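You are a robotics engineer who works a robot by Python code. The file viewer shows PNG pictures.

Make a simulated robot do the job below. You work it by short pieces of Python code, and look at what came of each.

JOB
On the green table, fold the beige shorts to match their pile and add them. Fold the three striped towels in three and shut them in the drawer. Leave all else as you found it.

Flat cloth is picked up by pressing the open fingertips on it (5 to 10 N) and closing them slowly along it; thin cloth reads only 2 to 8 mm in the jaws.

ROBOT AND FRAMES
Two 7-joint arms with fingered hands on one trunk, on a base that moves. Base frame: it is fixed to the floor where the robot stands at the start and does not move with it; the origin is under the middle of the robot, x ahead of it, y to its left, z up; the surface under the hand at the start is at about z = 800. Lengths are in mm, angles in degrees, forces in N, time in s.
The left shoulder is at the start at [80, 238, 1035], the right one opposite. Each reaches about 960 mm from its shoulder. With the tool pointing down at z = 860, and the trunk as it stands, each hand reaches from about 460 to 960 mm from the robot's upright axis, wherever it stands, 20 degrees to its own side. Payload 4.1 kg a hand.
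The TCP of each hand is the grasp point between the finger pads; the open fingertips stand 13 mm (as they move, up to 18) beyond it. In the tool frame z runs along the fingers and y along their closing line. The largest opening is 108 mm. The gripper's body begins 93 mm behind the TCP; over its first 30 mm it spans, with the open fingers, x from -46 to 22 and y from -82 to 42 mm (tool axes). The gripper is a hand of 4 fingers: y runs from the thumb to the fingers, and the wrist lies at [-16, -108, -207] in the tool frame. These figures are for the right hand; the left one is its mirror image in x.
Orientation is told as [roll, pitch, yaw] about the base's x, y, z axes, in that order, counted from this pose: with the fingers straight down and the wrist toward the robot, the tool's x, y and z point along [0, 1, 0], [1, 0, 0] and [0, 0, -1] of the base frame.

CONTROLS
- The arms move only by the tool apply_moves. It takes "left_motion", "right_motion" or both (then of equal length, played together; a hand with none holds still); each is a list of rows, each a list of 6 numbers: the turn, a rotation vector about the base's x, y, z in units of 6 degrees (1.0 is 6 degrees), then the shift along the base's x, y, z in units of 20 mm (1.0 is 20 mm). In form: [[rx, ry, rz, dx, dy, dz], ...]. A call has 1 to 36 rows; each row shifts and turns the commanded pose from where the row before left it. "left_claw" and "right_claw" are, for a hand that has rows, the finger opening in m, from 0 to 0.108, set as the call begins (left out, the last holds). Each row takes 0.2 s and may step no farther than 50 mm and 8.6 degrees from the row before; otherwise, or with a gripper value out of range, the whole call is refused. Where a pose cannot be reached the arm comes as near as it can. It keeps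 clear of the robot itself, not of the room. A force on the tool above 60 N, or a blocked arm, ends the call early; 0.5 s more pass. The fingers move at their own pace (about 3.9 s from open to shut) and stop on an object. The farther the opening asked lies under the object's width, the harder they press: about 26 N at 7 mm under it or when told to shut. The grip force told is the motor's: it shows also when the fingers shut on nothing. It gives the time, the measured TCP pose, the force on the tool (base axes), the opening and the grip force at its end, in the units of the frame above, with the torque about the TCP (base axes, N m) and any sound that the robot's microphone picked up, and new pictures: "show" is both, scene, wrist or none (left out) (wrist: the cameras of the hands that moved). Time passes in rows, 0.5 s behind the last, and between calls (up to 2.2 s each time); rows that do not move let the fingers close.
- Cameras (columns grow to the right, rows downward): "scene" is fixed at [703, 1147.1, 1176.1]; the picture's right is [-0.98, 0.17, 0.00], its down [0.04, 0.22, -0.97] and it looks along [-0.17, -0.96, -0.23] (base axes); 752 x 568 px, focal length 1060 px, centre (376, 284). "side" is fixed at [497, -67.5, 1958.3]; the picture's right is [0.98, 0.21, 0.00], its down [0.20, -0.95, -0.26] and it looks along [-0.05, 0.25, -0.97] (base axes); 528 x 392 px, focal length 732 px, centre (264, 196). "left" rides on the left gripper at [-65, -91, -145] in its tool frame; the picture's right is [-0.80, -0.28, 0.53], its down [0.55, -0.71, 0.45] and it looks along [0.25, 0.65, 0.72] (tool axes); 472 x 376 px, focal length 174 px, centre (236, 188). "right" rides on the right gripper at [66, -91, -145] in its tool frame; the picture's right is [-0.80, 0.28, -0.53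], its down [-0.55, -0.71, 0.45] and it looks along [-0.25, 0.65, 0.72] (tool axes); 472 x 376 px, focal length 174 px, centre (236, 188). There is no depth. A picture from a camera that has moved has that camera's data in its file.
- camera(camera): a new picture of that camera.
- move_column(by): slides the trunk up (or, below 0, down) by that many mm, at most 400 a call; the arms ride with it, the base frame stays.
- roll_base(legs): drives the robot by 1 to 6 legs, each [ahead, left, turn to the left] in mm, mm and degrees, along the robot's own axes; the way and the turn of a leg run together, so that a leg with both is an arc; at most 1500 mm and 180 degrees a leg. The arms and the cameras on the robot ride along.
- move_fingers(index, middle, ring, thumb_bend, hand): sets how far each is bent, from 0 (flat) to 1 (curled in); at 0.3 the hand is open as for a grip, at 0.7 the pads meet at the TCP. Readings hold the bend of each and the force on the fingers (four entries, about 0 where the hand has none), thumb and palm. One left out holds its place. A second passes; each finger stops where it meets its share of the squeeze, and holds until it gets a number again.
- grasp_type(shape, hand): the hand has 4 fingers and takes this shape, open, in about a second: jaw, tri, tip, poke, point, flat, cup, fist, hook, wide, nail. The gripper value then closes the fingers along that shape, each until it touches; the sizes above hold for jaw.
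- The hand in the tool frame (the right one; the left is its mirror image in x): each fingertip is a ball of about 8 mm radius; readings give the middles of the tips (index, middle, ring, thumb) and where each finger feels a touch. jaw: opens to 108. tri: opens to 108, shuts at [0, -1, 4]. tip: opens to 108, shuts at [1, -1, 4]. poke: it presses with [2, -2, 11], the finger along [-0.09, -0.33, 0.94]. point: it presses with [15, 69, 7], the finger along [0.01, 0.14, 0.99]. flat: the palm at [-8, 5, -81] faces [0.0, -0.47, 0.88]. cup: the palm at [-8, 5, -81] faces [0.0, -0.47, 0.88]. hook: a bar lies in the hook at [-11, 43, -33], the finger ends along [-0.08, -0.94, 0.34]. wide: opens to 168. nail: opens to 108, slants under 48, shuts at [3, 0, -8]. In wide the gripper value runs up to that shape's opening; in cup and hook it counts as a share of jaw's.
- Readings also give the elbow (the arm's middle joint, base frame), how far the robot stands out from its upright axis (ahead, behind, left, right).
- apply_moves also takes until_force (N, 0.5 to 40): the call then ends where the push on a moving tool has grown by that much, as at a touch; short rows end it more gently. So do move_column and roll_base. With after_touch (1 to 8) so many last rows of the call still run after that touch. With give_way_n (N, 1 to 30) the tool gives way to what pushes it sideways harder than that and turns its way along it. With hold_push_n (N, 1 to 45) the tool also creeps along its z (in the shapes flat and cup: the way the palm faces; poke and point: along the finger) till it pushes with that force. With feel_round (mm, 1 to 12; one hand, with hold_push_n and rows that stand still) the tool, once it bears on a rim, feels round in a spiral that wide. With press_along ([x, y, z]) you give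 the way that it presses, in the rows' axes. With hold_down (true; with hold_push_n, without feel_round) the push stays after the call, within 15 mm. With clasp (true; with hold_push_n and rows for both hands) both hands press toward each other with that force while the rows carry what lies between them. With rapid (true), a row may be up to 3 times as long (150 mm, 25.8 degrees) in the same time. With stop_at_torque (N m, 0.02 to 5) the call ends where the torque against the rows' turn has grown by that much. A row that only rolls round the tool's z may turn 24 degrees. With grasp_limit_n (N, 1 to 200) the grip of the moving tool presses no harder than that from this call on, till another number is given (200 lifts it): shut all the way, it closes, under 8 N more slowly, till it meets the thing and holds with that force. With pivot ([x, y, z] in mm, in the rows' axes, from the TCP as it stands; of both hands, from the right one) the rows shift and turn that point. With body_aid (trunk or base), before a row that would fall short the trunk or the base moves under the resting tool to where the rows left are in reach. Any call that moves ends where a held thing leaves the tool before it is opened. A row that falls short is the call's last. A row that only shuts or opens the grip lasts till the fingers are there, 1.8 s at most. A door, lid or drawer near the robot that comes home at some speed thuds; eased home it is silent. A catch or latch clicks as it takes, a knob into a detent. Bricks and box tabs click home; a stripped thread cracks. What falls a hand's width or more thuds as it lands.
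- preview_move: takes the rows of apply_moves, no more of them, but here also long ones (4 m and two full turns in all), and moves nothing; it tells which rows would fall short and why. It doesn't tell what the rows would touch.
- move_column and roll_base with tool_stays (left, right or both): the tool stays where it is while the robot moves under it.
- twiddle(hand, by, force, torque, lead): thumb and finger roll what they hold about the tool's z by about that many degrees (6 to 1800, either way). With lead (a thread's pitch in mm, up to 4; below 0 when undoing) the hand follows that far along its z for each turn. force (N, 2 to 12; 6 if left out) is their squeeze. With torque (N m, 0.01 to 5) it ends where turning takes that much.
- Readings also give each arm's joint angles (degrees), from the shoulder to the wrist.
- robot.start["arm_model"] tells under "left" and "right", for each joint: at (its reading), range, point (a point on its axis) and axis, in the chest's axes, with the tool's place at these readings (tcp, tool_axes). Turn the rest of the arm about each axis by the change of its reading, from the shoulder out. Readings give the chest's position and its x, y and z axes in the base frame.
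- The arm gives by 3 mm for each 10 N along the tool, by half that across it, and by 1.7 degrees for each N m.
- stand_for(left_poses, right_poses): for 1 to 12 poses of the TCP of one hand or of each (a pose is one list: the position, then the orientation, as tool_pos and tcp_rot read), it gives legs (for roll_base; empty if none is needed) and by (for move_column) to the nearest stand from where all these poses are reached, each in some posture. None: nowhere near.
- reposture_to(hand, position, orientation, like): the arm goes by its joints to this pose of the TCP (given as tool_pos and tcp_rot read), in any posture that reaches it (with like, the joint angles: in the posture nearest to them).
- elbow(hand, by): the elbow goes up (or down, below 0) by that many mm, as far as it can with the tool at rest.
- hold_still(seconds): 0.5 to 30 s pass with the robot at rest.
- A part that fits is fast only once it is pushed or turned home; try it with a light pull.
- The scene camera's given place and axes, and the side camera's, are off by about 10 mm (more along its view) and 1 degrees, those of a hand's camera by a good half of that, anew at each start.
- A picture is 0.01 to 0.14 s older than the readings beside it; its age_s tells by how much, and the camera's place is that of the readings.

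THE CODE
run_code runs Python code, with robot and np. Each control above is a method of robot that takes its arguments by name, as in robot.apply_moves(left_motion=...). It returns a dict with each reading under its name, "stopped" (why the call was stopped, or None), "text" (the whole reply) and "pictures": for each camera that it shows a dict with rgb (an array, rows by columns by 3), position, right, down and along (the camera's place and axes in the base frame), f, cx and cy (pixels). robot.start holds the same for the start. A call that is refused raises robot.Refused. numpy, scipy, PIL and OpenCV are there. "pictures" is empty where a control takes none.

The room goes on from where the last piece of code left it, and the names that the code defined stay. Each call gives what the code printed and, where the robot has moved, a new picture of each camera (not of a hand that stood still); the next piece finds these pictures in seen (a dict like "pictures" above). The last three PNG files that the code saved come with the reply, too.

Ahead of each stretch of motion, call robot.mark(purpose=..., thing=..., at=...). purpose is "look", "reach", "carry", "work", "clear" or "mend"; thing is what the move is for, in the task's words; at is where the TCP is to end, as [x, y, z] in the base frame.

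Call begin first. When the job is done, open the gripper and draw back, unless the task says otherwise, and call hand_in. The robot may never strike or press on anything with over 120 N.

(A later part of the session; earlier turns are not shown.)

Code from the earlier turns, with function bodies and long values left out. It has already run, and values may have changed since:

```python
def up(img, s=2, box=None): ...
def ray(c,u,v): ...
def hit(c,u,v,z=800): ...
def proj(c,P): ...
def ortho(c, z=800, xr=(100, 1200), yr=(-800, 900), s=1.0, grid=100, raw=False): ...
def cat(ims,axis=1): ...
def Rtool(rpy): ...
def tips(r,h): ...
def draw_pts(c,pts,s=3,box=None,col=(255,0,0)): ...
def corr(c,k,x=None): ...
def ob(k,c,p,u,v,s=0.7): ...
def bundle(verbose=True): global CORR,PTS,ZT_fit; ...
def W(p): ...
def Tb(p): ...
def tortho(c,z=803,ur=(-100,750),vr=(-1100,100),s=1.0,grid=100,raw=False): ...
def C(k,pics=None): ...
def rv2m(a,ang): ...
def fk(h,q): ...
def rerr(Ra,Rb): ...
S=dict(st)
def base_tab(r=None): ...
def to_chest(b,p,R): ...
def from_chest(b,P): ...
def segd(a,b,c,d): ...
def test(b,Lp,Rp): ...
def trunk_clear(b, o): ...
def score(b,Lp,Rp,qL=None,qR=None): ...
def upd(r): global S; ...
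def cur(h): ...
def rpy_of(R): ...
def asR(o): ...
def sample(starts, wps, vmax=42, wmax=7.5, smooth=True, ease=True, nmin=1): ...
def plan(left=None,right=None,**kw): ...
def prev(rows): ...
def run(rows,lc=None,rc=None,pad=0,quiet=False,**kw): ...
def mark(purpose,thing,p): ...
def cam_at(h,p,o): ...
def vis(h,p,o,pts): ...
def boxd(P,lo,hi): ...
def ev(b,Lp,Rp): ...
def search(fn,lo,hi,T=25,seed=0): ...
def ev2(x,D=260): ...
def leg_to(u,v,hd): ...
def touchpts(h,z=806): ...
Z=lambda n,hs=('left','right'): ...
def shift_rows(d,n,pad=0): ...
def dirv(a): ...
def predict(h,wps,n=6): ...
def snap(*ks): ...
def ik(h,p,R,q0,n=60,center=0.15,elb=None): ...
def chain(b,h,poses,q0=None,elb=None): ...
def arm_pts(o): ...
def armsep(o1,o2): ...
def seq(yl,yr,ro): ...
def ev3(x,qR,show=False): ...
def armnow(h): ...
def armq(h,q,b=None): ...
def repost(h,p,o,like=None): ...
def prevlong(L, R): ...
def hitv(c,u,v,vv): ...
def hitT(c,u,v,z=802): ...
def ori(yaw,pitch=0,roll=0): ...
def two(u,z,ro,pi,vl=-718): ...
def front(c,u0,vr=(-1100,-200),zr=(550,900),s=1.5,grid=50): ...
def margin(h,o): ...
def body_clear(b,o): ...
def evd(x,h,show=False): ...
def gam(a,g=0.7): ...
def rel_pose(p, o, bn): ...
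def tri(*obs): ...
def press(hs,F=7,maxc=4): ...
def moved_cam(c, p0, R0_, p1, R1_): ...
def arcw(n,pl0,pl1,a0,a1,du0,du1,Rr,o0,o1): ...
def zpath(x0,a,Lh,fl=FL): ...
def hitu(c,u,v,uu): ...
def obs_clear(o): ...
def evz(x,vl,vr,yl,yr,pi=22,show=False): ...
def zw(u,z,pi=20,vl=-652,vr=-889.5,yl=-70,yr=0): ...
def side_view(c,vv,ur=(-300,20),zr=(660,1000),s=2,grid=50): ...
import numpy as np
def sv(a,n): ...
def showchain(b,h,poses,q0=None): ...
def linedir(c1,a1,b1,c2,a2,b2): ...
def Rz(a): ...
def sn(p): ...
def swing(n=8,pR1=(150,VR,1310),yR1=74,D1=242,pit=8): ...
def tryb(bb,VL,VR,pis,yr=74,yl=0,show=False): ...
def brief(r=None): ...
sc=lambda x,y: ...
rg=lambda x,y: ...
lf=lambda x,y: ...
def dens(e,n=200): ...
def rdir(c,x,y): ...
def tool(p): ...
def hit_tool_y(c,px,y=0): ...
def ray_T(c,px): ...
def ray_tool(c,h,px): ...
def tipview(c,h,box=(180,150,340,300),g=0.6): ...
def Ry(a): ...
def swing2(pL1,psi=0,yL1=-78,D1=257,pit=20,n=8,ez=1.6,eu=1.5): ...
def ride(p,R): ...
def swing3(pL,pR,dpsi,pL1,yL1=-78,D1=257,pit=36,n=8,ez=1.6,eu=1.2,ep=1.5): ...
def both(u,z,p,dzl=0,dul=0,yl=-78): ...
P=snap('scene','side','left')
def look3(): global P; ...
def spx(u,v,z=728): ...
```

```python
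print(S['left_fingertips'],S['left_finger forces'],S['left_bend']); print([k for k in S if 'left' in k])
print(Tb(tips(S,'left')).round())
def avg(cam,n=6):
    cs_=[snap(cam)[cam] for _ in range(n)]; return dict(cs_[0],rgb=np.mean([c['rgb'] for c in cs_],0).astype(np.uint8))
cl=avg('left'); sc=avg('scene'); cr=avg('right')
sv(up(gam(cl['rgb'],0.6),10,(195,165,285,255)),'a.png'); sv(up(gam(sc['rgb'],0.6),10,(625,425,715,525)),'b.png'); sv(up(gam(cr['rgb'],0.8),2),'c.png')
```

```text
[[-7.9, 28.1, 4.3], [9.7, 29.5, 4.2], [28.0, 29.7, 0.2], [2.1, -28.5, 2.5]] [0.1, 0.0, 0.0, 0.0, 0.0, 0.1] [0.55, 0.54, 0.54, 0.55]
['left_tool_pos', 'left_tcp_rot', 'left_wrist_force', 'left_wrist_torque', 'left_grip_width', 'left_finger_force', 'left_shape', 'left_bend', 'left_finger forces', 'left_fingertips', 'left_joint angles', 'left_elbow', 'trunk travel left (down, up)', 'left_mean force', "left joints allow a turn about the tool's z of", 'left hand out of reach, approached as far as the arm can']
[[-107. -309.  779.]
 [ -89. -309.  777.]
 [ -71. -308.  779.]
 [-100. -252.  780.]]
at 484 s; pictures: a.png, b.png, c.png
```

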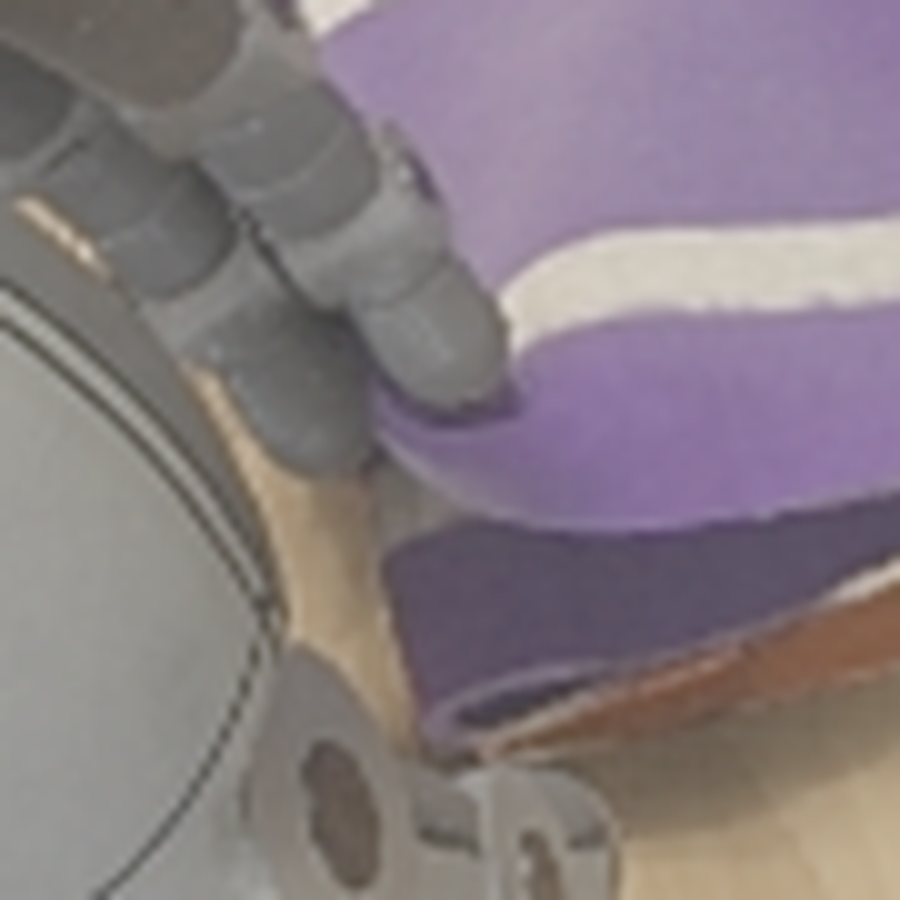

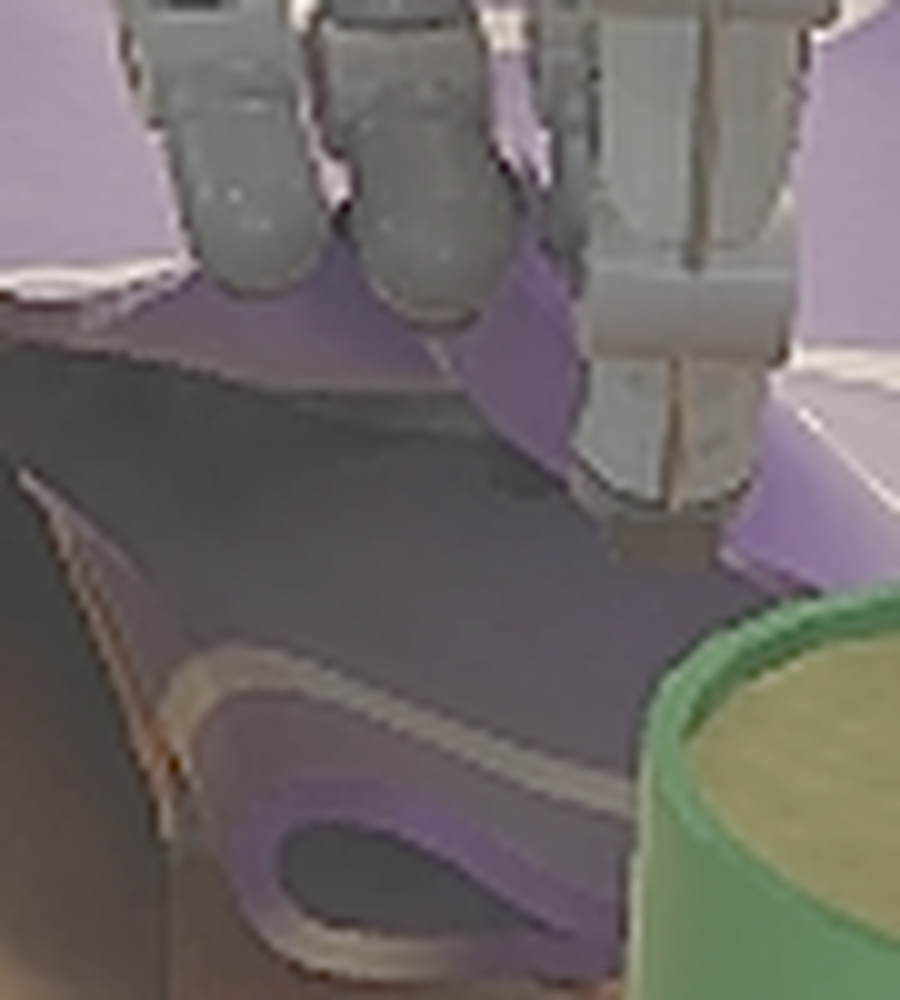

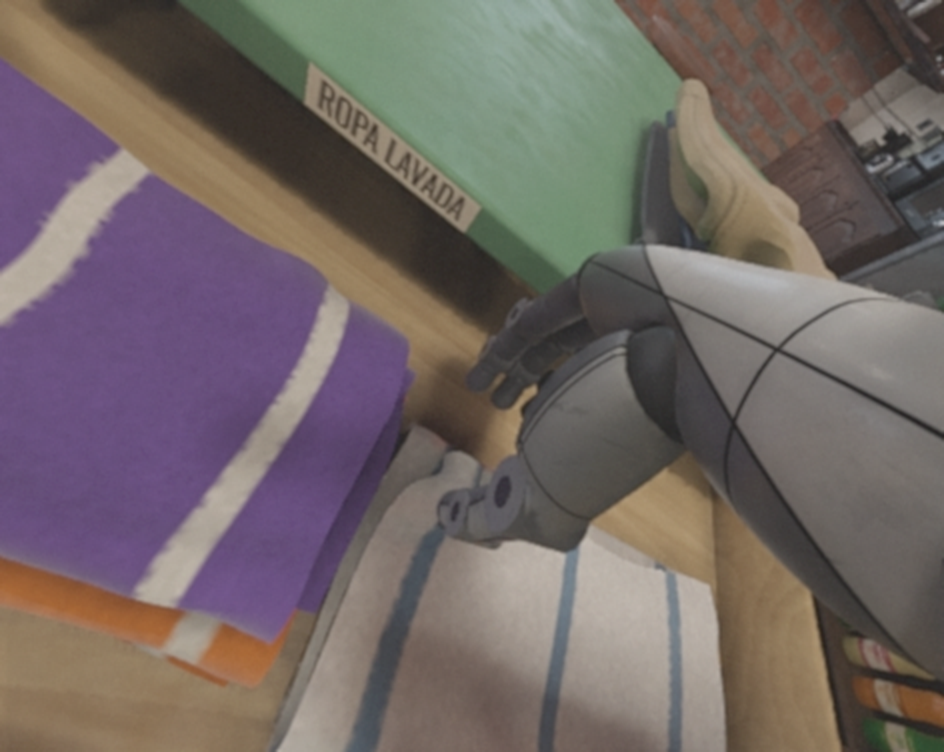

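```python
sd=avg('side')
sv(up(gam(sc['rgb'],0.9),8,(690,395,752,475)),'a.png')
for (x,y),vv in [((80,515),-519),((120,487),-525),((170,478),-530),((220,490),-534),((520,497),-540),((550,480),-541),((570,478),-541),((585,481),-541),((600,495),-541)]:
    print(hitv(sc,580+x/4,300+y/4,vv).round())
print('edge',hitv(sc,712.5,404.5,-585).round())
for (x,y) in [(500,645),(560,652),(600,648),(640,622),(670,608),(686,604)]:
    print('mid',hitv(sc,580+x/4,300+y/4,-433).round())
# right-camera / side-camera check along the right stripe
for px in [(335,300),(310,365),(283,415),(245,470),(205,530),(175,575),(160,598)]:
    best=min(((tri((cr,px[0]/2,px[1]/2),(sd,*spx(u,v)))) for u,v in zip(np.arange(-35,-204,-1.),np.interp(np.arange(35,204),[35,60,100,130,170,203],[-516,-524,-535,-538,-539,-541]))),key=lambda t:t[1][0])
    print(px,best)
```

```text
[ -47. -519.  721.]
[ -59. -525.  728.]
[ -74. -530.  730.]
[ -90. -534.  725.]
[-179. -540.  724.]
[-188. -541.  729.]
[-194. -541.  730.]
[-198. -541.  729.]
[-203. -541.  725.]
edge [-191. -585.  734.]
mid [-152. -433.  718.]
mid [-169. -433.  717.]
mid [-179. -433.  718.]
mid [-190. -433.  726.]
mid [-197. -433.  731.]
mid [-201. -433.  732.]
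(335, 300) (array([ -45., -518.,  709.]), [0.0, 0.0])
(310, 365) (array([ -84.4, -528.8,  693.2]), [0.0, 0.0])
(283, 415) (array([ -81. , -519.9,  560.8]), [0.0, 0.0])
(245, 470) (array([-153.9, -538.8,  715. ]), [0.0, 0.0])
(205, 530) (array([-180.3, -539.7,  701.8]), [0.0, 0.0])
(175, 575) (array([-198.8, -540.7,  695.6]), [0.1, 0.1])
(160, 598) (array([-207.6, -541.3,  693.9]), [0.0, 0.0])
at 484 s; pictures: a.png
```

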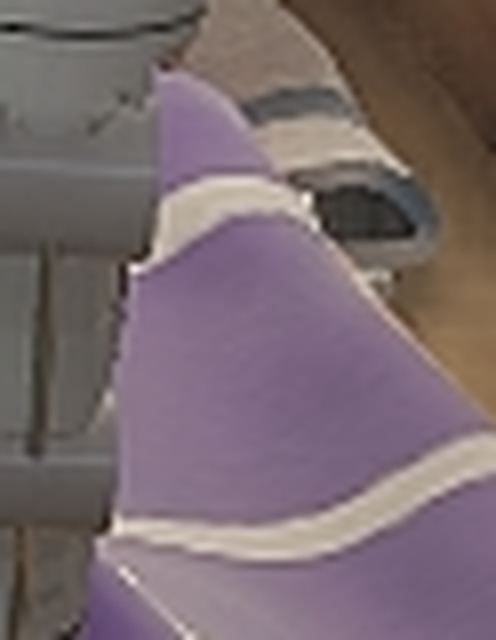

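```python
mark('mend','purple towel',(-189,-552,738))
rows=plan(right=[((-150,-578,772),ori(0,17)),((-187,-552,756),ori(0,25)),((-189,-552,738),ori(0,25))],vmax=14,wmax=4); tx=prev(rows); print(len(rows['right']),tx[:300])
if 'short' not in tx: r=run(rows,rc=26,pad=1)
print(Tb(tips(S,'right')).round(),S['right_finger forces'])
look3()
```

```text
13 every row is in reach
right fingertips at the last pose, as now bent (base frame): [[126.0, 3.0, 720.0], [121.0, -15.0, 720.0], [118.0, -33.0, 724.0], [62.0, 8.0, 750.0]]
t=487.1 stop=None
 left: p=[-100.1, -279.9, 782.1] rot=[-6.0, 0.1, -102.0] F=[1.8, -0.9, 1.3] w=41.2 gf=0.0 elb=[-150.0, 98.0, 1189.0] q=[62, 53, -103, 112, 61, -19, 6]
 right: p=[-188.3, -551.5, 738.0] rot=[0.3, 24.6, -15.2] F=[1.0, -0.1, 0.3] w=25.2 gf=0.0 elb=[-274.0, -803.0, 1210.0] q=[70, 47, -124, 115, 29, -46, 106]
 base [-600.0, -304.2, -9.7, 1275.7]
[[-171. -542.  725.]
 [-171. -562.  726.]
 [-170. -579.  729.]
 [-209. -552.  743.]] [0.0, 0.0, 0.1, 0.1, 0.0, 0.1]
at 487 s; pictures: scene, right, side, a.png, b.png, c.png
```

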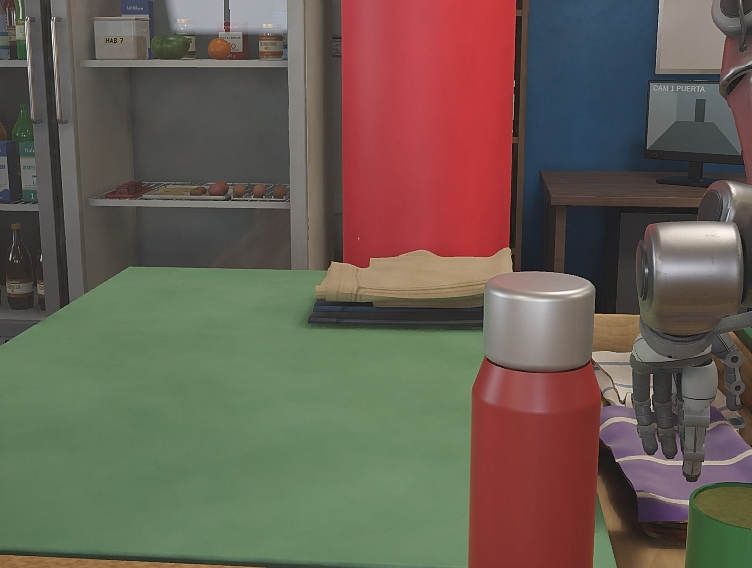

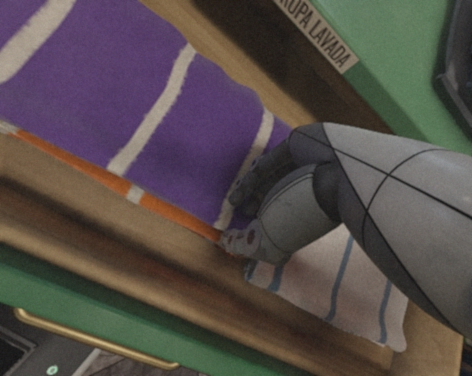

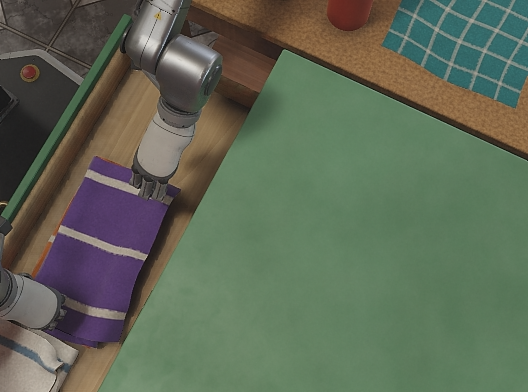

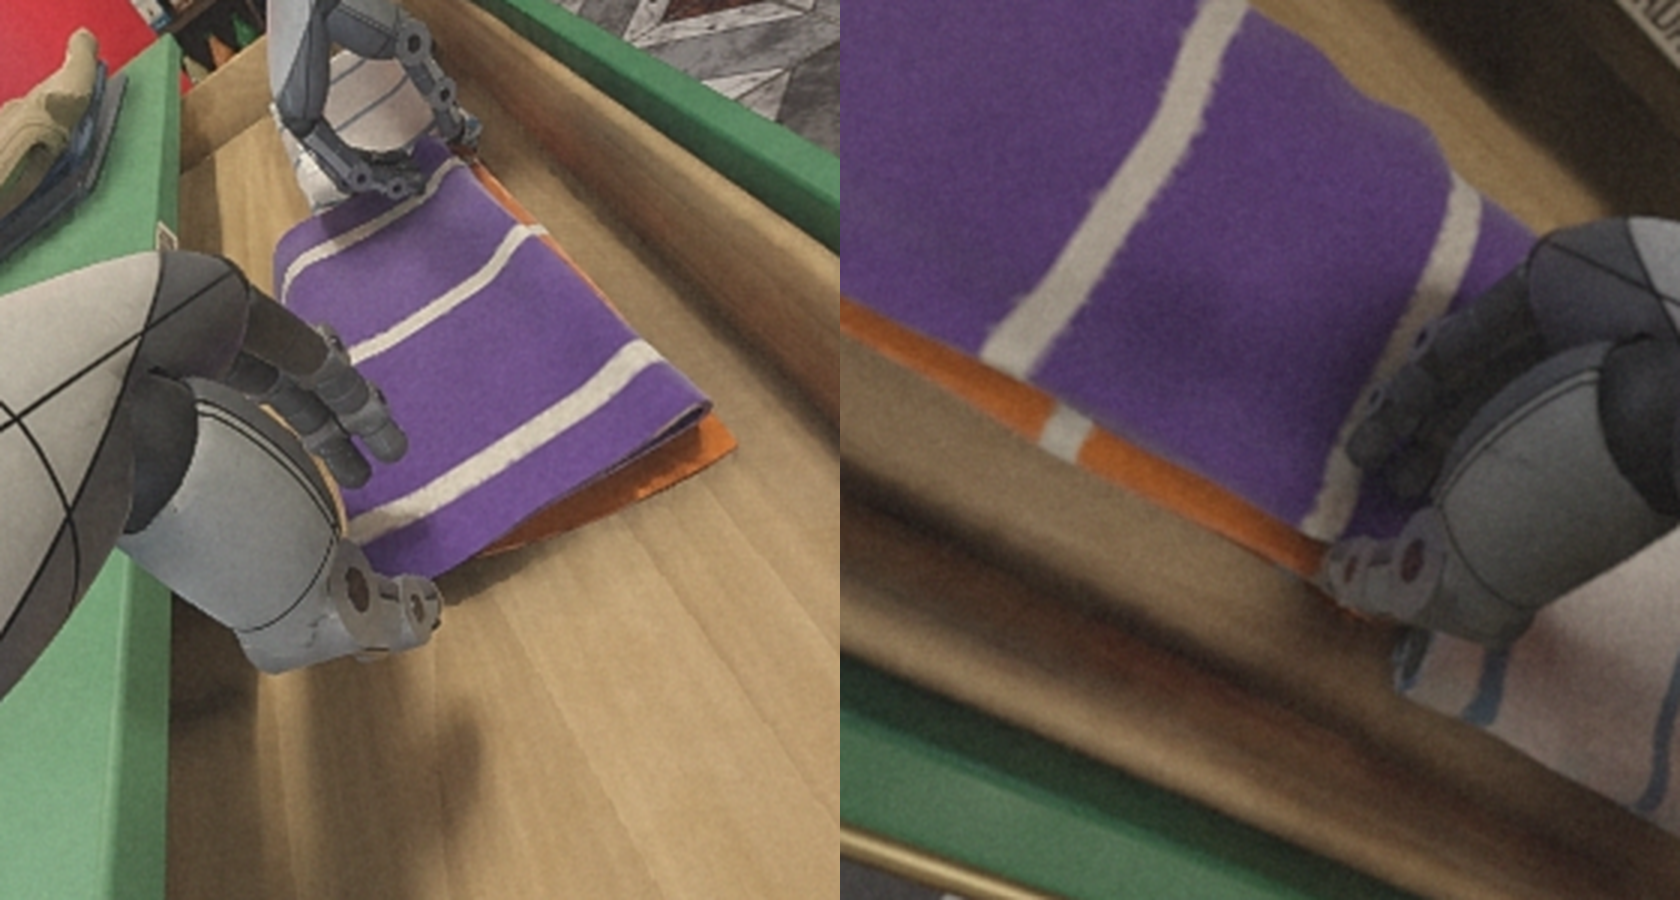

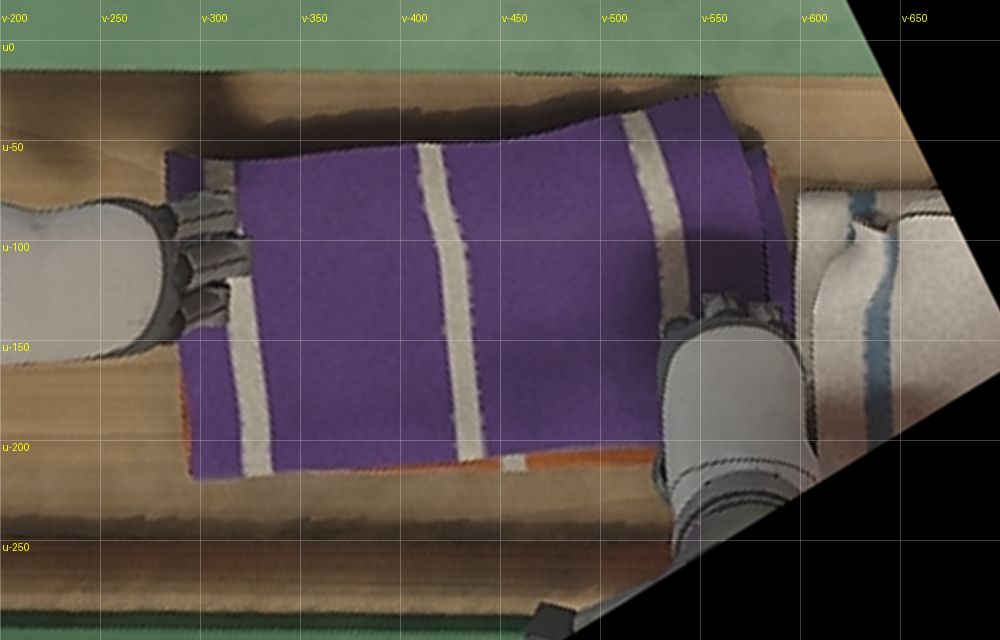

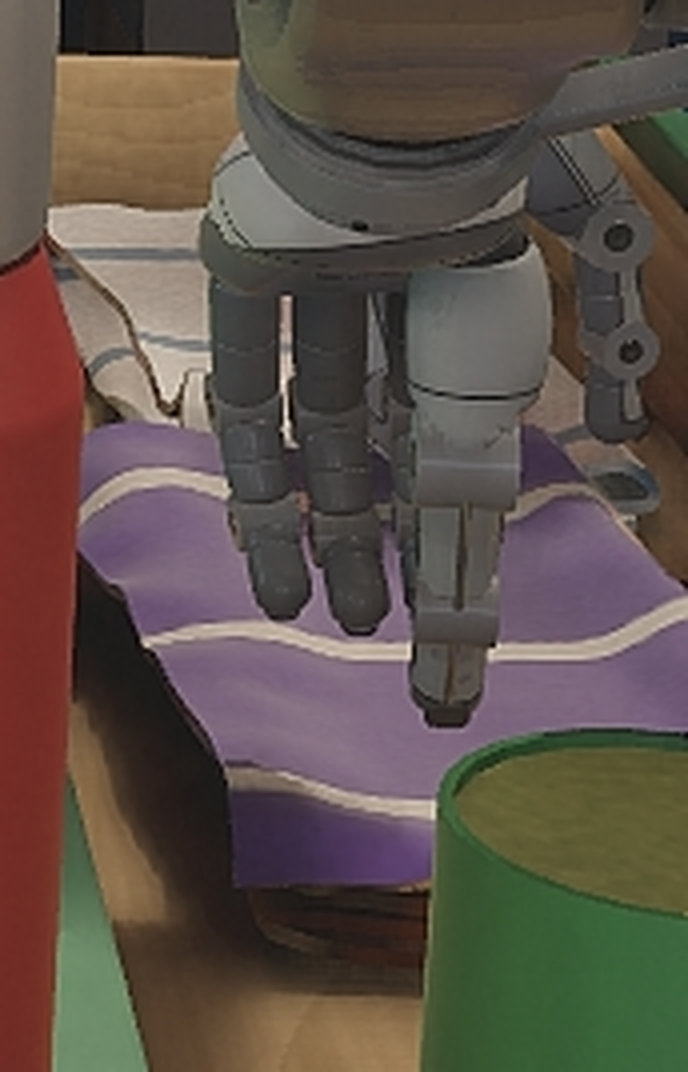

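```python
mark('mend','purple towel',(-219,-557,743))
r=run(plan(right=[((-205,-555,739.5),ori(0,25))],vmax=4),pad=0)
look3()
```

```text
t=488.7 stop=None
 left: p=[-100.2, -280.1, 782.0] rot=[-6.0, 0.1, -102.1] F=[1.7, -0.7, 1.2] w=41.2 gf=0.0 elb=[-150.0, 98.0, 1189.0] q=[62, 53, -103, 112, 61, -19, 6]
 right: p=[-205.4, -555.2, 739.6] rot=[-0.3, 25.1, -15.0] F=[1.3, -0.7, 0.6] w=25.2 gf=0.1 elb=[-278.0, -808.0, 1211.0] q=[70, 48, -125, 117, 27, -48, 107]
 base [-600.0, -304.2, -9.7, 1275.5]
at 489 s; pictures: scene, right, side, a.png, b.png, c.png
```

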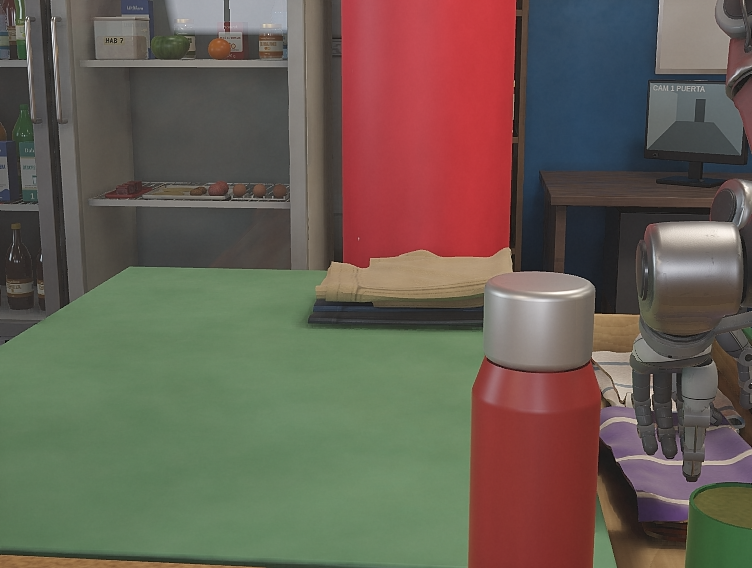

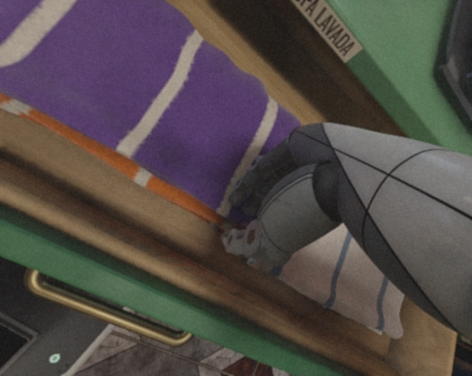

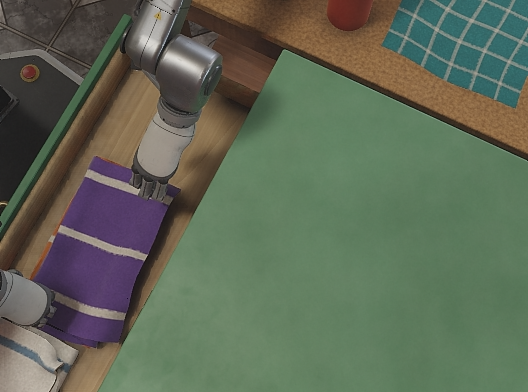

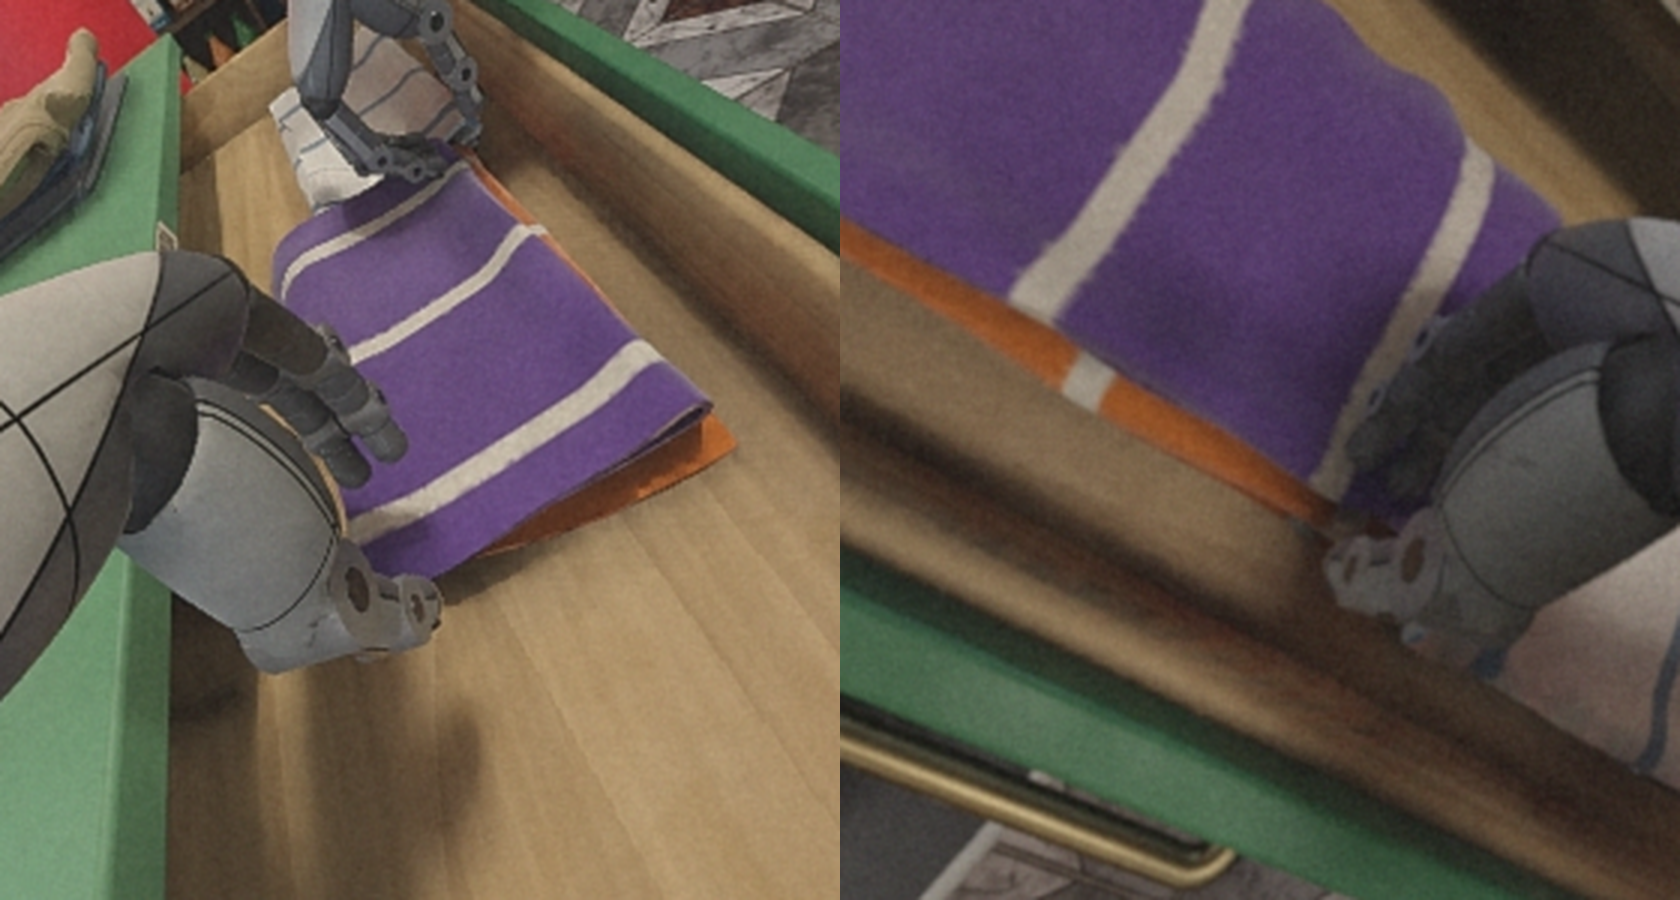

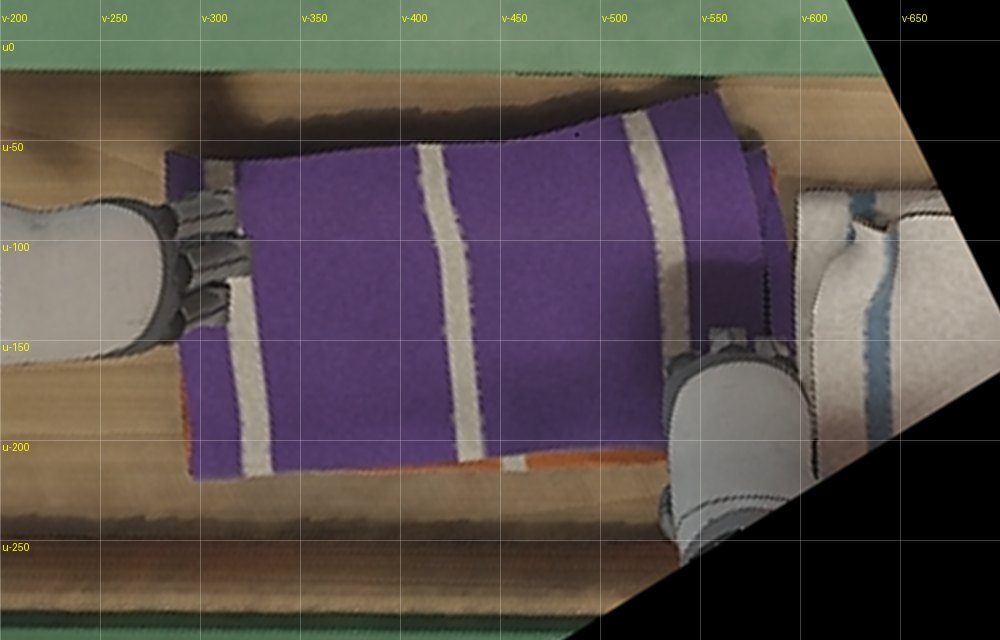

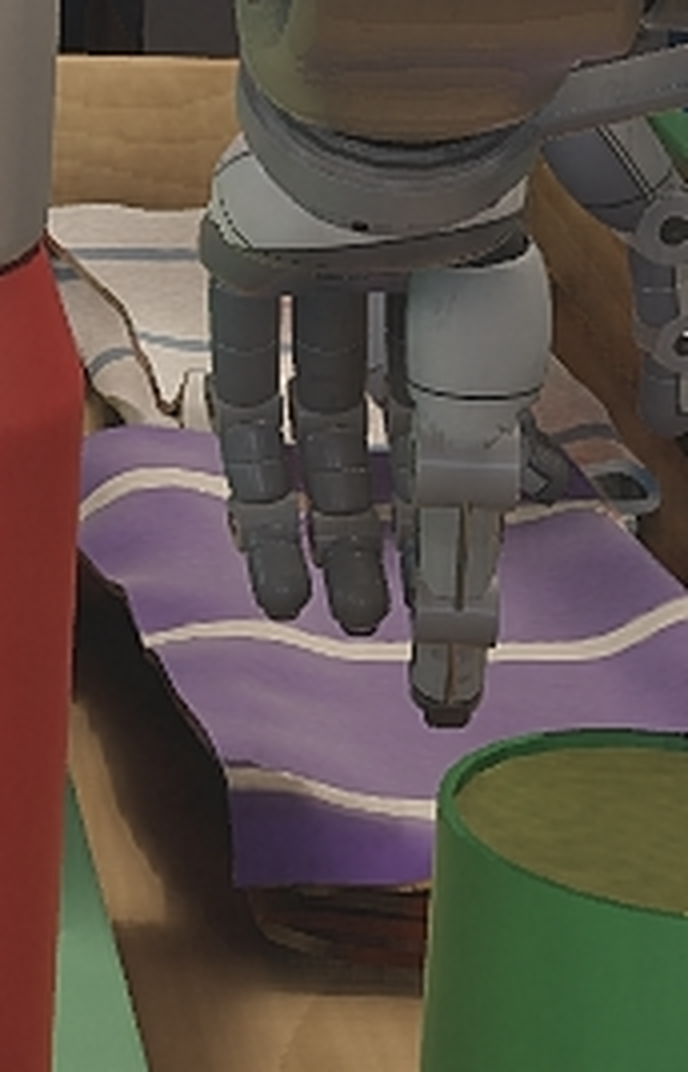

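```python
mark('mend','purple towel',(-134,-545,724))
rows=plan(right=[((-192,-553,756),ori(0,20)),((-142,-546,754),ori(0,4)),((-134,-545,738),ori(0,1)),((-134,-545,724),ori(0,1))],vmax=14,wmax=5); tx=prev(rows); print(len(rows['right']),tx[:300])
if 'short' not in tx: r=run(rows,rc=38,pad=1)
print(Tb(tips(S,'right')).round(),S['right_finger forces'],S['right_fingertips'])
look3()
```

```text
10 every row is in reach
right fingertips at the last pose, as now bent (base frame): [[171.0, -3.0, 720.0], [165.0, -21.0, 720.0], [162.0, -38.0, 724.0], [128.0, -1.0, 721.0]]
t=490.9 stop=None
 left: p=[-100.0, -279.9, 782.1] rot=[-6.0, 0.1, -102.1] F=[1.2, -0.8, 1.6] w=41.2 gf=0.0 elb=[-150.0, 98.0, 1189.0] q=[62, 53, -103, 112, 61, -19, 6]
 right: p=[-133.7, -545.1, 724.6] rot=[0.4, 1.2, -15.1] F=[1.4, 0.5, 1.6] w=36.8 gf=0.0 elb=[-312.0, -815.0, 1148.0] q=[58, 47, -118, 108, -4, -55, 119]
 base [-600.0, -304.2, -9.7, 1275.9]
[[-107. -536.  720.]
 [-107. -555.  720.]
 [-107. -573.  724.]
 [-160. -547.  721.]] [0.1, 0.0, 0.0, 0.1, 0.0, 0.0] [[9.4, 26.5, 4.0], [-9.8, 27.0, 3.8], [-27.8, 26.6, -0.5], [-2.0, -26.3, 3.7]]
at 491 s; pictures: scene, right, side, a.png, b.png, c.png
```

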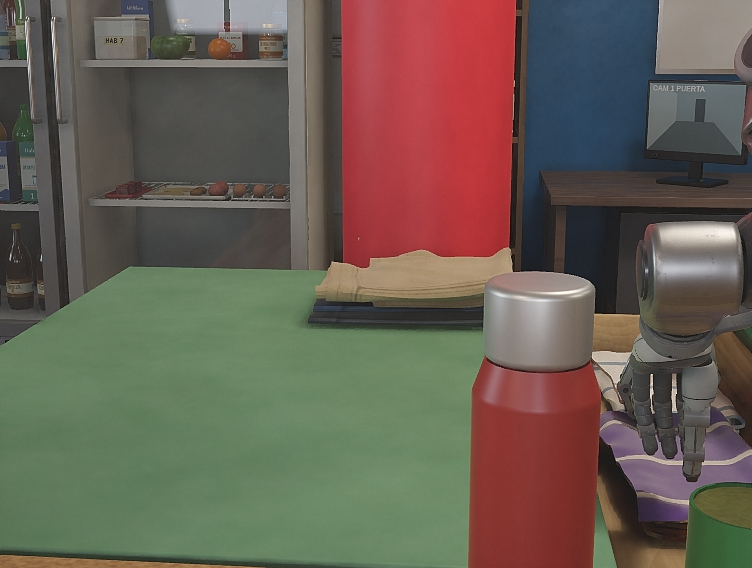

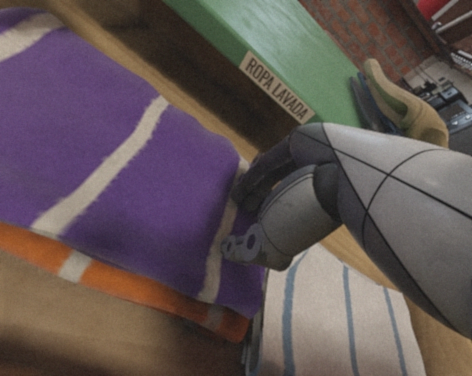

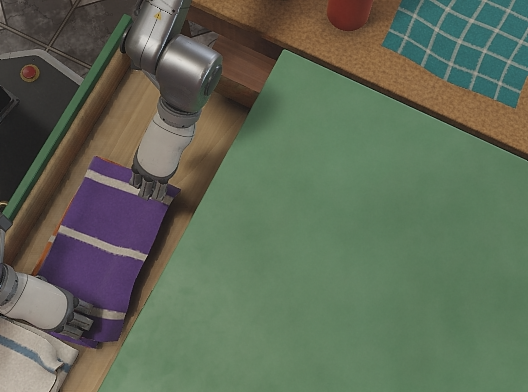

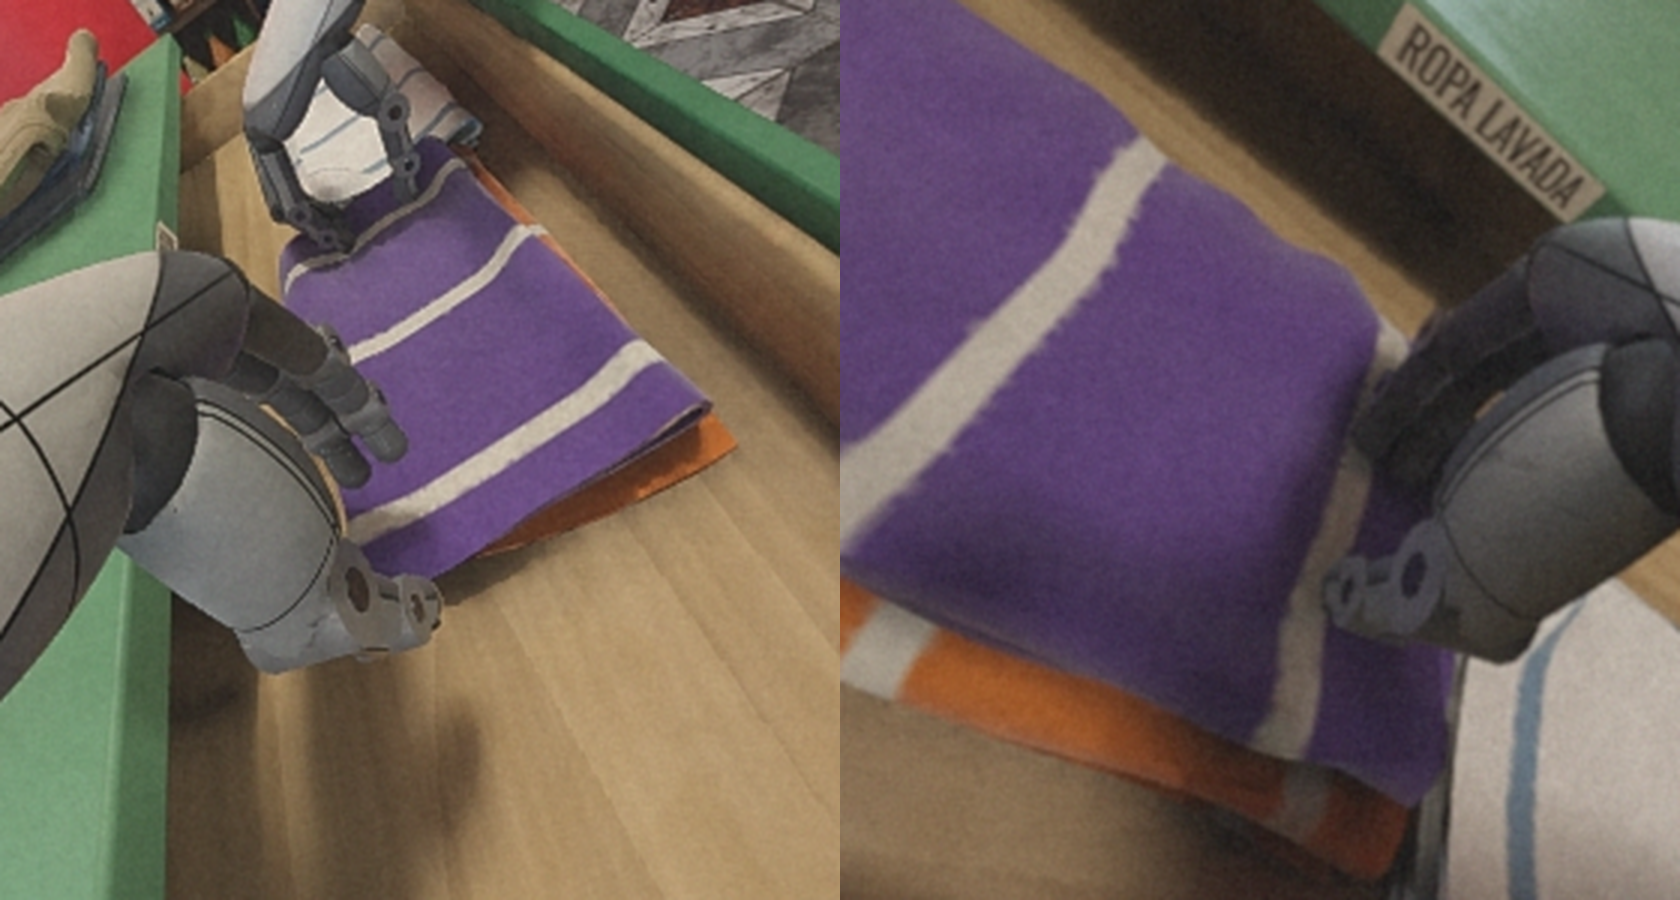

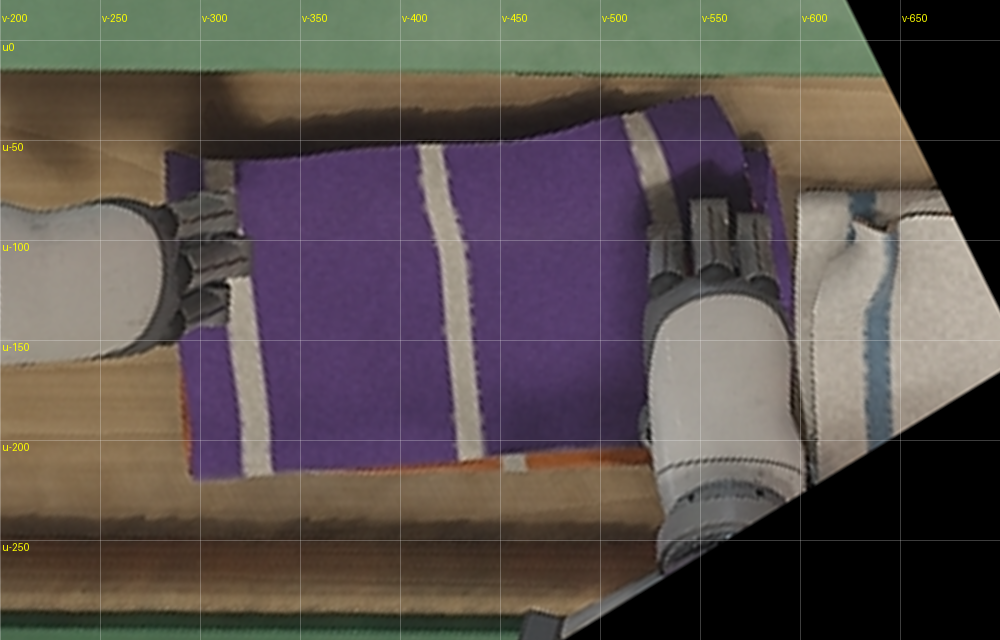

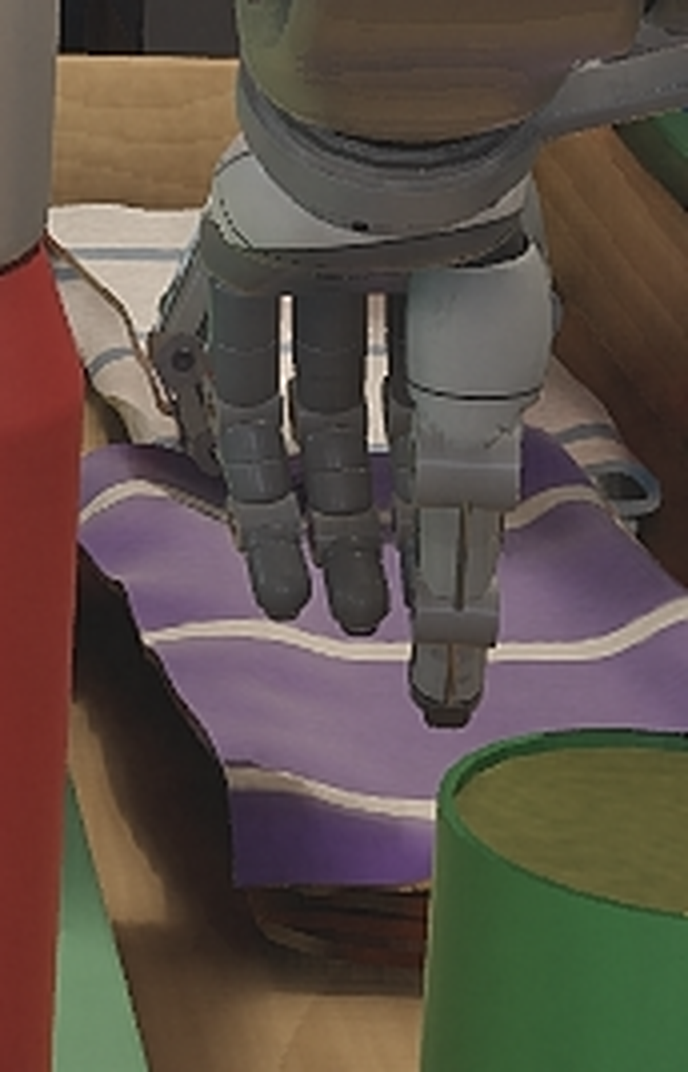

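```python
Pb=P
mark('mend','purple towel',(-163,-553,722))
r=run(plan(right=[((-137,-546,721.5),ori(0,1)),((-147,-548.5,721.5),ori(0,1))],vmax=3.5),pad=0)
print(S['right_finger forces'])
look3()
```

```text
t=493.1 stop=None
 left: p=[-100.1, -279.9, 782.1] rot=[-6.0, 0.1, -102.1] F=[1.3, -0.7, 1.8] w=41.2 gf=0.0 elb=[-150.0, 98.0, 1189.0] q=[62, 53, -103, 112, 61, -19, 6]
 right: p=[-146.7, -548.1, 721.9] rot=[-0.1, 0.6, -15.6] F=[2.9, -0.2, 1.8] w=39.2 gf=0.0 elb=[-320.0, -819.0, 1141.0] q=[56, 48, -118, 110, -6, -57, 120]
 base [-600.0, -304.2, -9.7, 1275.9]
[0.0, 0.0, 0.0, 0.0, 0.0, 0.0]
at 493 s; pictures: scene, right, side, a.png, b.png, c.png
```

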